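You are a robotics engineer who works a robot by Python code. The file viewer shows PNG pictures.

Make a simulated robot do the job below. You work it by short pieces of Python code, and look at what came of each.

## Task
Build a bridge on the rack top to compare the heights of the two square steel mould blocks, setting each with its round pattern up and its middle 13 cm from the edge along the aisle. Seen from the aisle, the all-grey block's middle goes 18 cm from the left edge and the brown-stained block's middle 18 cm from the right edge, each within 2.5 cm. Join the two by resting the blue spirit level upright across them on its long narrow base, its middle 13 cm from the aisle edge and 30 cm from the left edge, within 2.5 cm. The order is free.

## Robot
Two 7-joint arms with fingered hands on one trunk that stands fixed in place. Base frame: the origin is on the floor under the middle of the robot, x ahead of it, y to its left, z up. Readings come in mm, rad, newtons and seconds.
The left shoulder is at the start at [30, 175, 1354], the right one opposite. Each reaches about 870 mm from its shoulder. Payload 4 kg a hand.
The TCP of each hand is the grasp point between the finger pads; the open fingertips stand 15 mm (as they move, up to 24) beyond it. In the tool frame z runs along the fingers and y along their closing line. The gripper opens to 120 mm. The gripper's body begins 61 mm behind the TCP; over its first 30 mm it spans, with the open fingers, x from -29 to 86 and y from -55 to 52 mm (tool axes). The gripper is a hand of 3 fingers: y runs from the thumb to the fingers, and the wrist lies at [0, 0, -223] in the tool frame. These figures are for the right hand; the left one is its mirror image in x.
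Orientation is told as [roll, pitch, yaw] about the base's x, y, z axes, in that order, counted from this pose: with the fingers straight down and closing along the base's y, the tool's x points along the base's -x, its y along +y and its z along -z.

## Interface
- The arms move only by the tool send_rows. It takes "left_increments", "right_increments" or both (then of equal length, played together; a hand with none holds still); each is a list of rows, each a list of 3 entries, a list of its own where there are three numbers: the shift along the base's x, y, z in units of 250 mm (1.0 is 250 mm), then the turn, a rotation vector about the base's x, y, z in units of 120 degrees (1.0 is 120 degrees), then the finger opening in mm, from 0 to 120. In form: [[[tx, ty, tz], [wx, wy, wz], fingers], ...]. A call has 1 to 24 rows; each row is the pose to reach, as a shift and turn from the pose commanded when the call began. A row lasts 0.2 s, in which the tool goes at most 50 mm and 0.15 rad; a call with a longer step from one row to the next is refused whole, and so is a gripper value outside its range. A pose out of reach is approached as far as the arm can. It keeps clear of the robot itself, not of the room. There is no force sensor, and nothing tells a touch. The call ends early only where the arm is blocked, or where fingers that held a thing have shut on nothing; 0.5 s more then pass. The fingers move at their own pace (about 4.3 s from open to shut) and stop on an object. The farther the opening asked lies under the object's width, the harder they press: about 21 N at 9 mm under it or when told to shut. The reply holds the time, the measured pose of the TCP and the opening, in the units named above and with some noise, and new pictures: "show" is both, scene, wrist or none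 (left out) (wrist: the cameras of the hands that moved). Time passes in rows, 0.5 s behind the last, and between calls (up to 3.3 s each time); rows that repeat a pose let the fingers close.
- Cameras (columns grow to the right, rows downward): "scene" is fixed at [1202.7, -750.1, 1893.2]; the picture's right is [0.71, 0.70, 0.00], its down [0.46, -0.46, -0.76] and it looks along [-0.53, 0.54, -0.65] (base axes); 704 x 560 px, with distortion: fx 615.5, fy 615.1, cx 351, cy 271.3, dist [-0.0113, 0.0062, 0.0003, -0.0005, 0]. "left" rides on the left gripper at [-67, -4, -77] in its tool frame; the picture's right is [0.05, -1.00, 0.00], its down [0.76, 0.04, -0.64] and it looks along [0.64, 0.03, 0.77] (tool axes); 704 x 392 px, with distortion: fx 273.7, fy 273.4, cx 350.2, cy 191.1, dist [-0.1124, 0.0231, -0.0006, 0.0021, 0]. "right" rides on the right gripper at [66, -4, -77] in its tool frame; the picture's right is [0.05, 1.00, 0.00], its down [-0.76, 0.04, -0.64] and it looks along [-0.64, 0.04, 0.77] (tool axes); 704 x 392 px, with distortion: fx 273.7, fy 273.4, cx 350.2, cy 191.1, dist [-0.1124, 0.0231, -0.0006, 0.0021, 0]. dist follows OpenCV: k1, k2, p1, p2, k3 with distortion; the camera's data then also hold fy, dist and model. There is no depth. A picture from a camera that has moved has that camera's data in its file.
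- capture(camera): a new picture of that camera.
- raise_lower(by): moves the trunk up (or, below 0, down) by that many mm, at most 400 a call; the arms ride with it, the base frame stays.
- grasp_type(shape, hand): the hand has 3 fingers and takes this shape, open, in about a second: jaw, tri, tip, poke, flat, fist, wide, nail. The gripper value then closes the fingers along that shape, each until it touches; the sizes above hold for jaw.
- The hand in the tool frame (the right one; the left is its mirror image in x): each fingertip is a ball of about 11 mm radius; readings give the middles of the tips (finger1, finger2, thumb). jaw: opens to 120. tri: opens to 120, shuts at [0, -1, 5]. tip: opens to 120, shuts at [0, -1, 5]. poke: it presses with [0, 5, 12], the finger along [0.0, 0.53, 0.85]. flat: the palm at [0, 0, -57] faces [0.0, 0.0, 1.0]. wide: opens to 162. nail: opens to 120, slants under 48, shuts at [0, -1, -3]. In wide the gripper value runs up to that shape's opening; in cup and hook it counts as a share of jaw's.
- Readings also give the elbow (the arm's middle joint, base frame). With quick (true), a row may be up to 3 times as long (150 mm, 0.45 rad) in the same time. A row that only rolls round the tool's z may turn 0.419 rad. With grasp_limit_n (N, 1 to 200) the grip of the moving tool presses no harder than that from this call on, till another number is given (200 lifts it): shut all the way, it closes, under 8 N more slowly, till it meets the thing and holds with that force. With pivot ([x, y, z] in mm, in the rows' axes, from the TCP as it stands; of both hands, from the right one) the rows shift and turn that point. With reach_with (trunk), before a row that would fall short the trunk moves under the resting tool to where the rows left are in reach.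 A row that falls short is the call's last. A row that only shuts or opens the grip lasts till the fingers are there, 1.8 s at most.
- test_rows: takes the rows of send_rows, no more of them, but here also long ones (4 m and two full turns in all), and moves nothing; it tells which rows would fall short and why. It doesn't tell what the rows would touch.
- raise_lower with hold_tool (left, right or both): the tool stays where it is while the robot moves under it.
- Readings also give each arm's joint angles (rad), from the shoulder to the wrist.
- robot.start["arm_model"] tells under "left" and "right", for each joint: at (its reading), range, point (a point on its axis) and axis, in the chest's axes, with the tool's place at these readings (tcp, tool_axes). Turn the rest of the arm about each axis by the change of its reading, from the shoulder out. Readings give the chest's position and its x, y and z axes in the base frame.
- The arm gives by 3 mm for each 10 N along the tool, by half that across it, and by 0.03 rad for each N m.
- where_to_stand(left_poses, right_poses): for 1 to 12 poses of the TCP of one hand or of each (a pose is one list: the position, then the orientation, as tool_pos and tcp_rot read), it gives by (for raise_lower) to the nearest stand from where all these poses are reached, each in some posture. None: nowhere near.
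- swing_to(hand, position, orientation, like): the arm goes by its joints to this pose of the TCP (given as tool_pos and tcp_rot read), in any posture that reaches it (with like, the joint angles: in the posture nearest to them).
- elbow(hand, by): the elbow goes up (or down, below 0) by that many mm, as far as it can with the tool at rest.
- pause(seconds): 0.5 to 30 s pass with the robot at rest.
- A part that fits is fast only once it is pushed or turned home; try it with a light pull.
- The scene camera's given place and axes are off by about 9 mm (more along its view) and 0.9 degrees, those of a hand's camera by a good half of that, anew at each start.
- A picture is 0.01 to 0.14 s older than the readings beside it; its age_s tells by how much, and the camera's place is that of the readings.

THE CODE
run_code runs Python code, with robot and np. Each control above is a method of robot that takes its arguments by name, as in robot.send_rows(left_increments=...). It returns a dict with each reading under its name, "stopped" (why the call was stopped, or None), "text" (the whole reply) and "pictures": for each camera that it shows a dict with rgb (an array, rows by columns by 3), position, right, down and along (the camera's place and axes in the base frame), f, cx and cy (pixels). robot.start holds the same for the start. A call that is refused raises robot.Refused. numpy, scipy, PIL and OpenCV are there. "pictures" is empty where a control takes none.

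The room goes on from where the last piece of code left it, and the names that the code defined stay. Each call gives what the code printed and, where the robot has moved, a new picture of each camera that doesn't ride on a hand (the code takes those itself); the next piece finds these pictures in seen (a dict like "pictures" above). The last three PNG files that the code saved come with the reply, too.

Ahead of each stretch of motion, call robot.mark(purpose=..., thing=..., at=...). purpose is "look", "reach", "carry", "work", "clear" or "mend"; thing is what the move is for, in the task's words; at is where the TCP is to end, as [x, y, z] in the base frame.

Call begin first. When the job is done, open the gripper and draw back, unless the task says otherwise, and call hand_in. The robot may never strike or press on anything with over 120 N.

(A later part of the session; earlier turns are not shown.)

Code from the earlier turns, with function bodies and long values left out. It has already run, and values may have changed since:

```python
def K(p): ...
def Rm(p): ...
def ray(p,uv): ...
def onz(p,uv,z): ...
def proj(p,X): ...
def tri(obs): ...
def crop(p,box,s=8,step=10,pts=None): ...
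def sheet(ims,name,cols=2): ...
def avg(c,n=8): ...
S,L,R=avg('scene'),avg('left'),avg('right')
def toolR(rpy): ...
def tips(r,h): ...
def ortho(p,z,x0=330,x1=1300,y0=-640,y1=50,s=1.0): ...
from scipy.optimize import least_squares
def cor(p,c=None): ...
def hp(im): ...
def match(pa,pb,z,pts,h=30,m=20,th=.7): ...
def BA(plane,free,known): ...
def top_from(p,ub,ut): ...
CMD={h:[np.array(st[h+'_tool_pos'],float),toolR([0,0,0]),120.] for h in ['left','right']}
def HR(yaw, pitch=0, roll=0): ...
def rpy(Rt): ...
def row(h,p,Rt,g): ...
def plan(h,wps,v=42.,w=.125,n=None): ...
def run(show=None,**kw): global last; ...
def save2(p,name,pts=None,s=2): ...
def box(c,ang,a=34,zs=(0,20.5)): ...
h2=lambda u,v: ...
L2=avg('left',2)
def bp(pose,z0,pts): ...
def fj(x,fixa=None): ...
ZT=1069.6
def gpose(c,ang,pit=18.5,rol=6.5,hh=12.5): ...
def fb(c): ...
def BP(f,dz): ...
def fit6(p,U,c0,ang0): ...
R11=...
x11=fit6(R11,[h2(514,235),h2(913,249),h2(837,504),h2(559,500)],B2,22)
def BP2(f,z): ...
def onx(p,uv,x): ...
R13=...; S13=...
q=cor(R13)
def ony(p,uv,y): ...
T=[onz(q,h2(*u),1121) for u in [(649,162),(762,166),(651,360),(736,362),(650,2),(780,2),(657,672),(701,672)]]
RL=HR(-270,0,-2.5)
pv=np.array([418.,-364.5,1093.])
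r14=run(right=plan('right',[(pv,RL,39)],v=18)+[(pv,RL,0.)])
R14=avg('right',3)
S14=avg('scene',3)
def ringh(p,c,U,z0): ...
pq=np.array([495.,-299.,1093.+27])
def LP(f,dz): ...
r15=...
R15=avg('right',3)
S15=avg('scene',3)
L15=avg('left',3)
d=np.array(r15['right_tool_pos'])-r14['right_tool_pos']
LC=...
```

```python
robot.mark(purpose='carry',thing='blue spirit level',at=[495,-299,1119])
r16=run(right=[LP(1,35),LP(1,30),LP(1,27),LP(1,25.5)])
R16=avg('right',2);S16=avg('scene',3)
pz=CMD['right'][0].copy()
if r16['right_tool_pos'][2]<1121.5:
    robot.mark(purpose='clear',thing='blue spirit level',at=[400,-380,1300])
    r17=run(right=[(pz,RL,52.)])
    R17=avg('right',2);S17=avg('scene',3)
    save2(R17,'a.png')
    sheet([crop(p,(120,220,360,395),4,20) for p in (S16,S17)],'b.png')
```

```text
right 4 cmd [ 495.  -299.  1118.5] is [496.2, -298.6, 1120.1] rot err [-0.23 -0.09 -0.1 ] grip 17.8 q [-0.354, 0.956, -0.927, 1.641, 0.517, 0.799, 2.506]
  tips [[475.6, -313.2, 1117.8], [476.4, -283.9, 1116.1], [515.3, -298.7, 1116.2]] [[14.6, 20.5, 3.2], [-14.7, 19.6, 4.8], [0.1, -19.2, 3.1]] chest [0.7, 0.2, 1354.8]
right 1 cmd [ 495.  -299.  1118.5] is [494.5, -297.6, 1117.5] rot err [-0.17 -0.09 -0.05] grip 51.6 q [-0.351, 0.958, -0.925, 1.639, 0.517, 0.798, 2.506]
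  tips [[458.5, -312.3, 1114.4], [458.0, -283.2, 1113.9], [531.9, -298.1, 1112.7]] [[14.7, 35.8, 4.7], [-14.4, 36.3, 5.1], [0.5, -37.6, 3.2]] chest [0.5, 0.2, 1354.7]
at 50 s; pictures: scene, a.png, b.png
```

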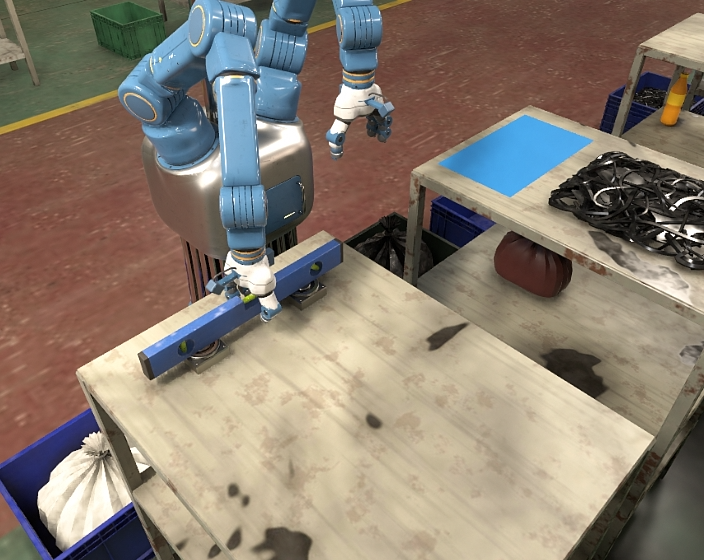

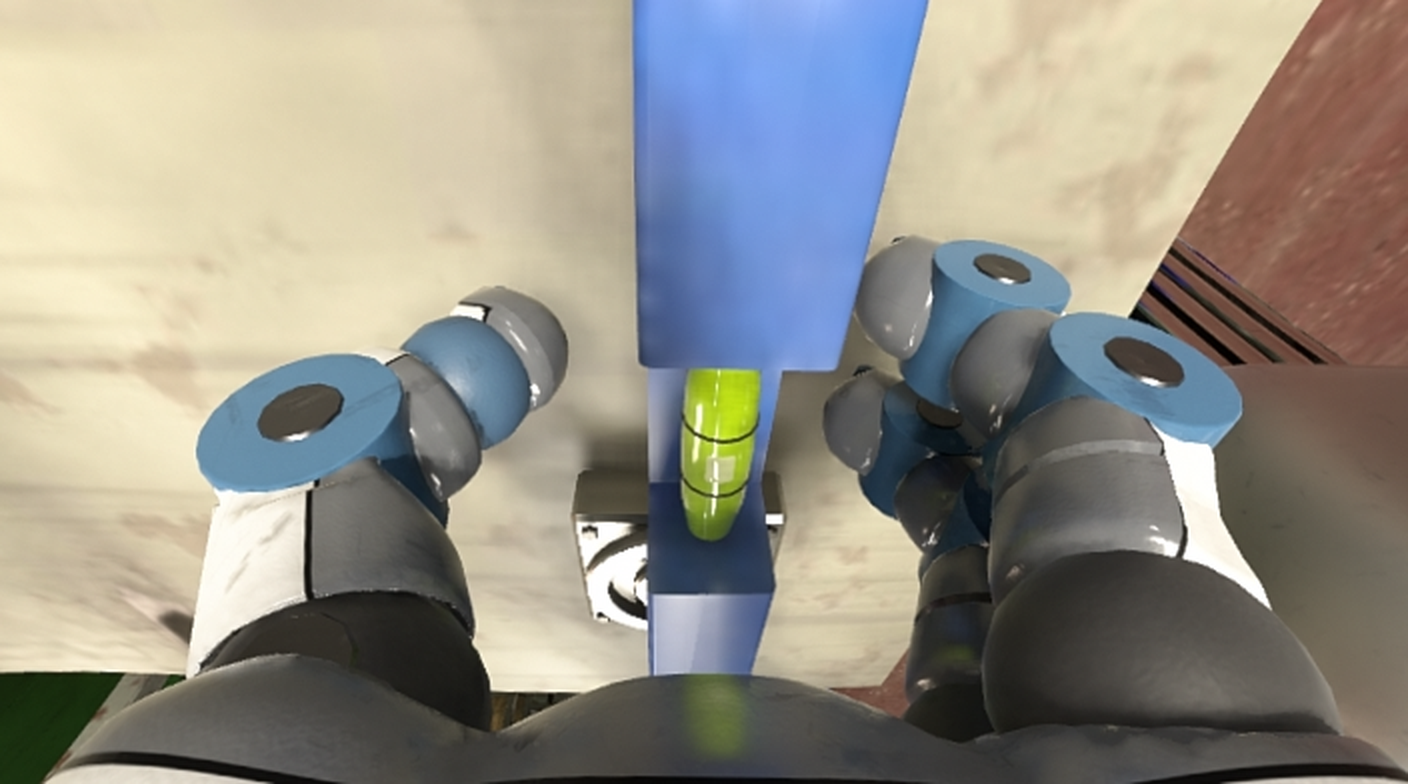

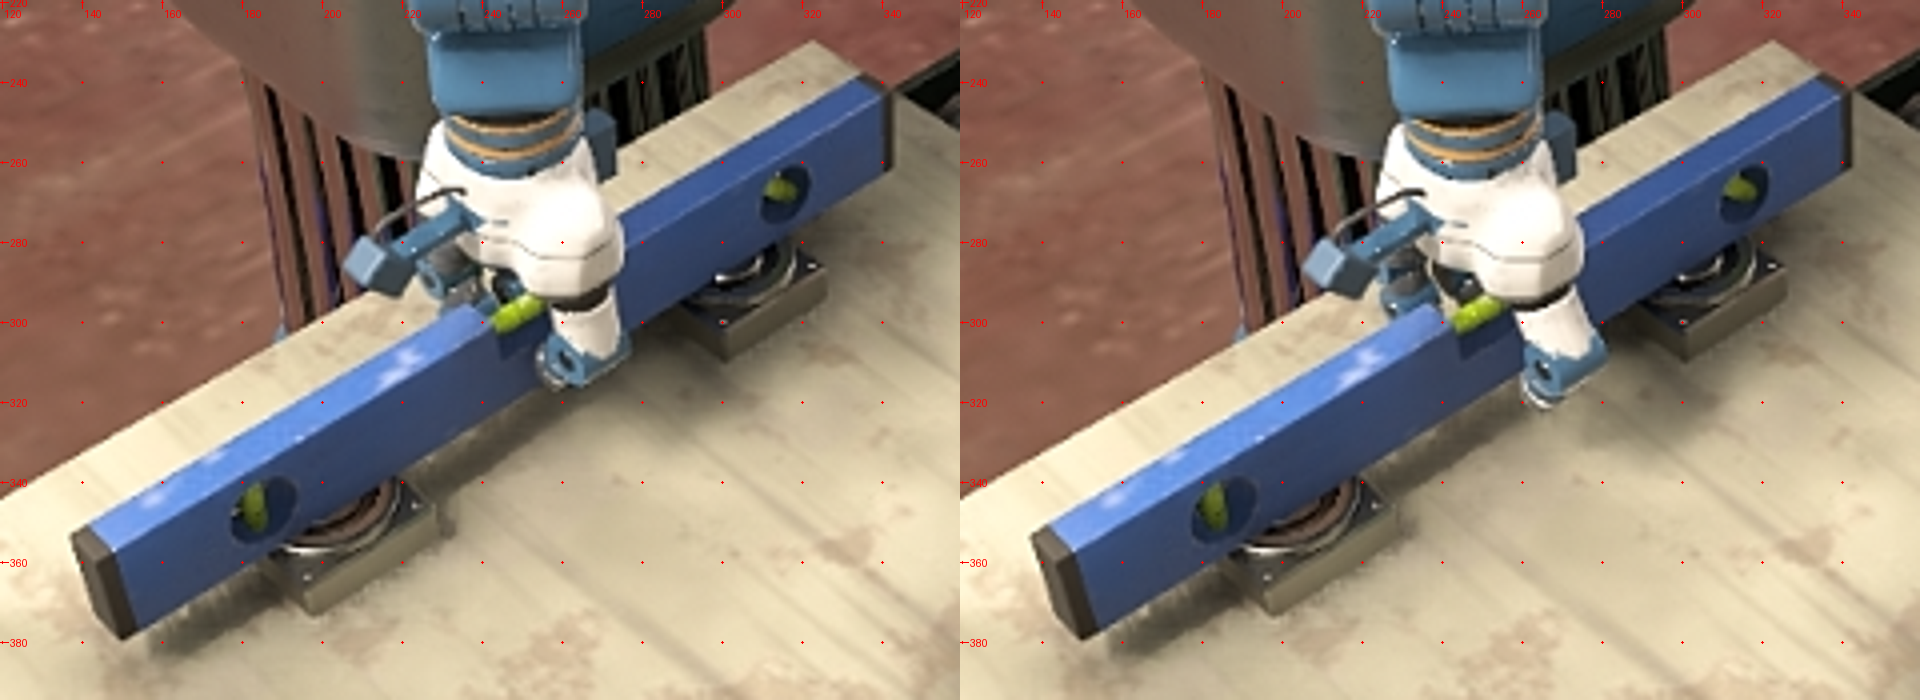

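```python
end=np.array([440,-345,1300.])
robot.mark(purpose='clear',thing='blue spirit level',at=end.tolist())
pth=plan('right',[(pz+[0,0,40],RL,62),(pz+[0,0,80],RL,72),(end,HR(-260),90)],v=36)
print(robot.test_rows(right_increments=[row('right',*x) for x in pth])['text'])
r18=run(right=pth)
S18=avg('scene',8);R18=avg('right',3)
save2(R18,'a.png')
sheet([crop(S18,(130,325,240,390),8),crop(S18,(270,225,380,315),8)],'b.png')
```

```text
every row is in reach
right fingertips at the last pose, as now bent (base frame): [[407.0, -366.0, 1295.0], [402.0, -336.0, 1295.0], [477.0, -338.0, 1297.0]]
right 8 cmd [ 440. -345. 1300.] is [440.0, -346.1, 1299.6] rot err [ 0.07 -0.05 -0.13] grip 90.2 q [-0.611, 0.52, -1.18, 1.71, 0.192, 1.051, 2.414]
  tips [[388.4, -370.2, 1294.6], [383.7, -339.9, 1295.2], [495.9, -336.4, 1296.9]] [[14.9, 55.0, 4.9], [-15.7, 54.4, 4.4], [0.0, -56.7, 2.8]] chest [0.6, 0.2, 1354.7]
at 52 s; pictures: scene, a.png, b.png
```

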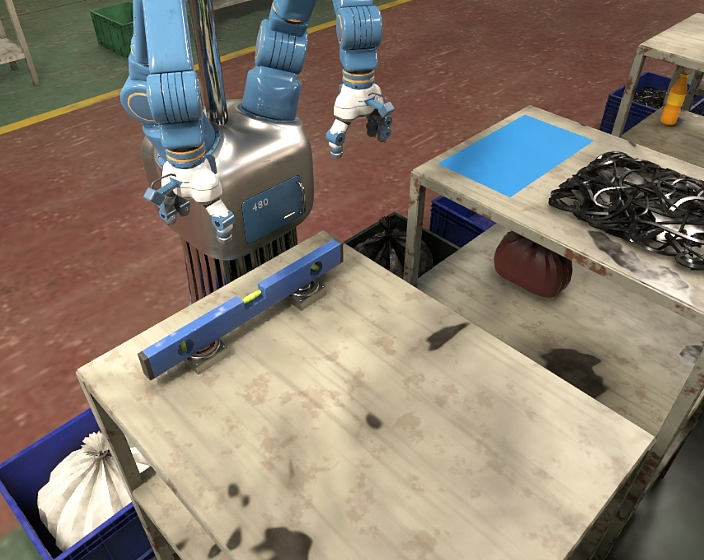

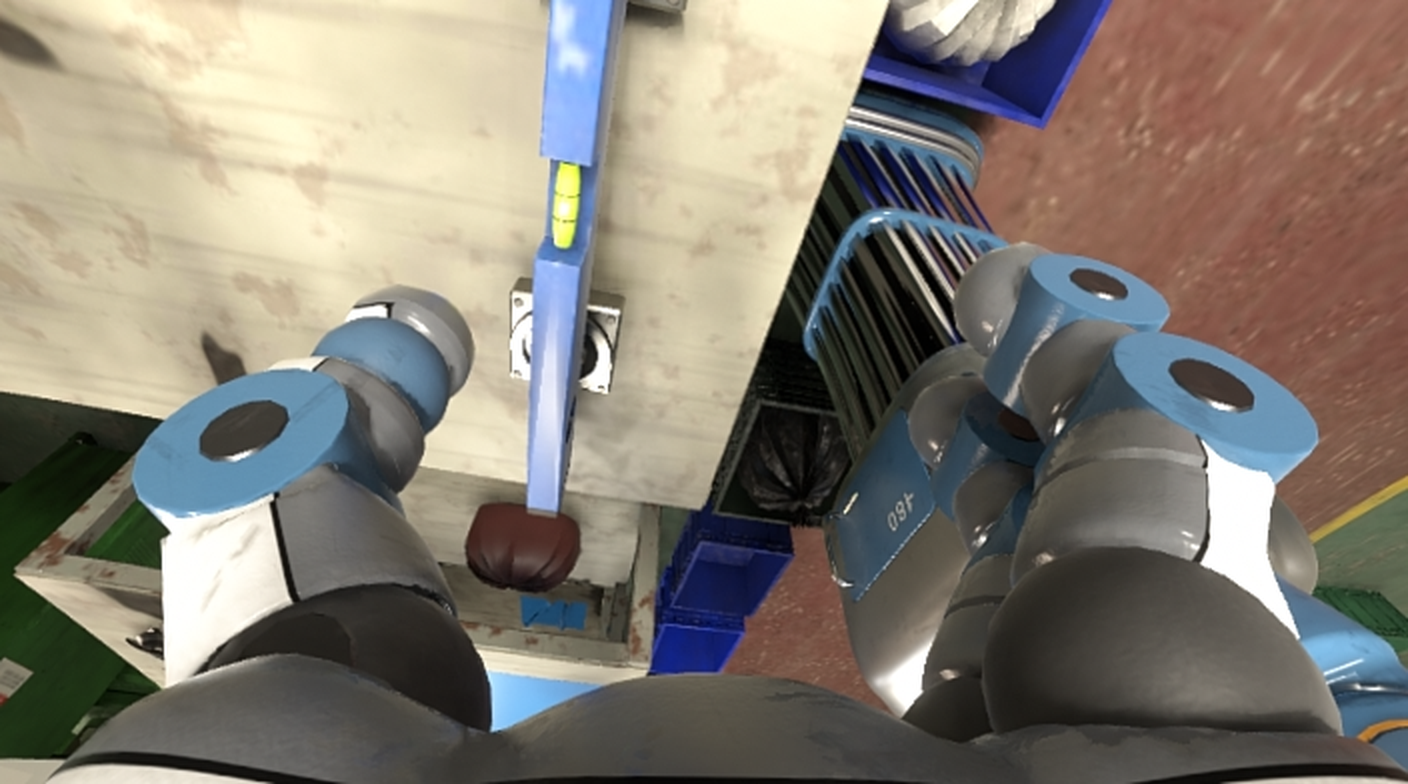

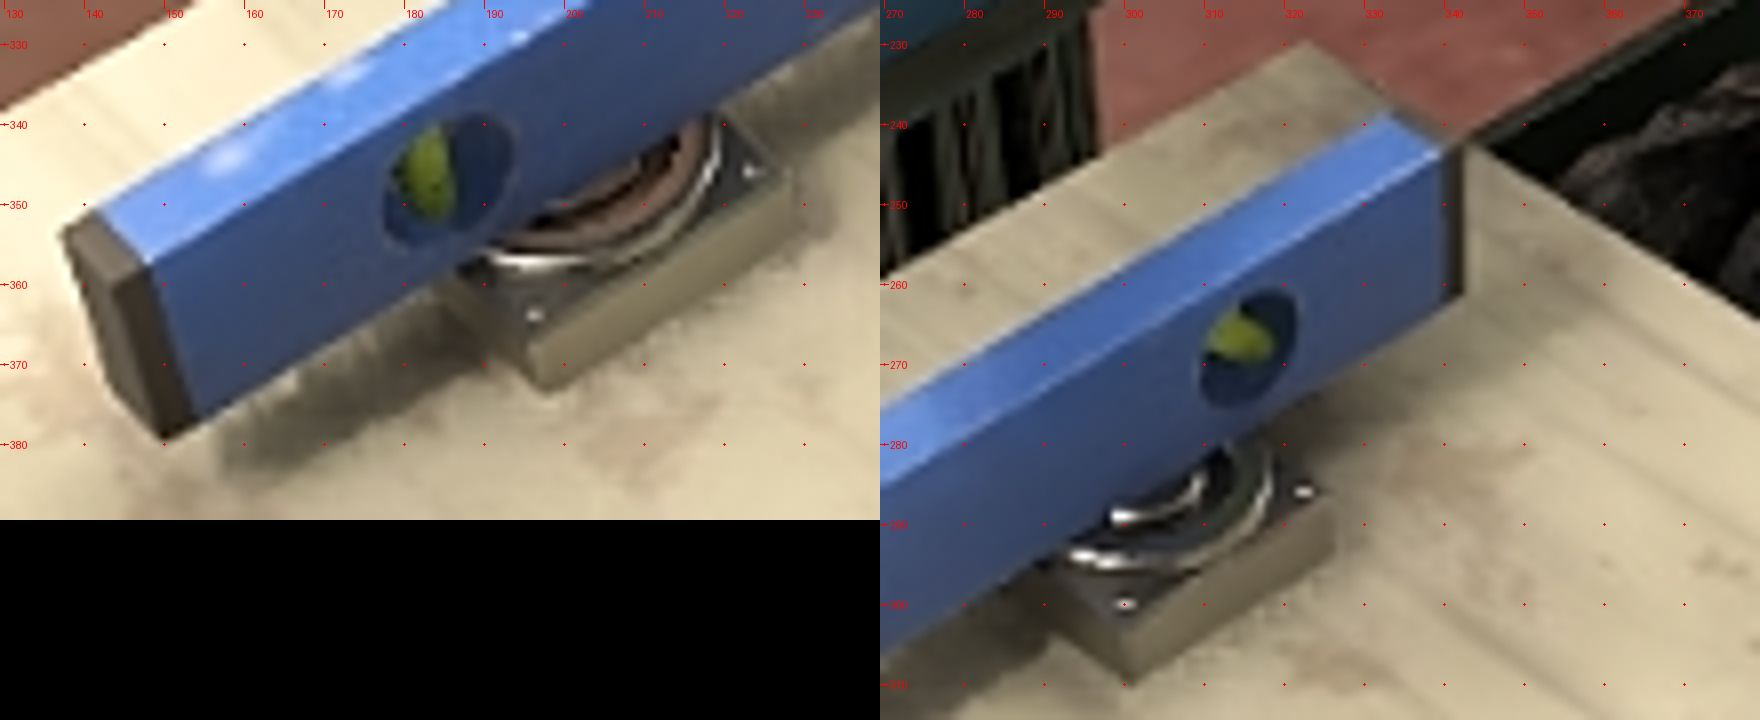

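```python
q=cor(S18)
FL=onz(q,(322.8,229.5),ZT)[:2];FR=onz(q,(76,369.5),ZT)[:2]
e=(FR-FL)/np.linalg.norm(FR-FL);n=np.array([-e[1],e[0]]);Wd=np.linalg.norm(FR-FL)
def rep(nm,c): print(nm,'aisle %.0f left %.0f right %.0f'%((c-FL)@n,(c-FL)@e,Wd-(c-FL)@e))
mid=lambda U,z:np.mean([onz(q,u,z)[:2] for u in U],0)
rep('grey',mid([(300,300),(322.5,285.8)],ZT+24)-29*n)
rep('brown',mid([(196.2,363.7),(223.2,345.8)],ZT+24)-29*n)
rep('level',mid([(150,379.7),(342.5,261)],ZT+28)-10.5*n)
rep('level top',mid([(137,353),(143.5,360),(342.5,242.5),(335.5,237.5)],ZT+28+52))
```

```text
grey aisle 133 left 179 right 413
brown aisle 129 left 413 right 179
level aisle 127 left 295 right 297
level top aisle 130 left 296 right 296
at 52 s; pictures: none, as the robot has not moved
```

Request:
hand_in()

```text
Handed in.
```

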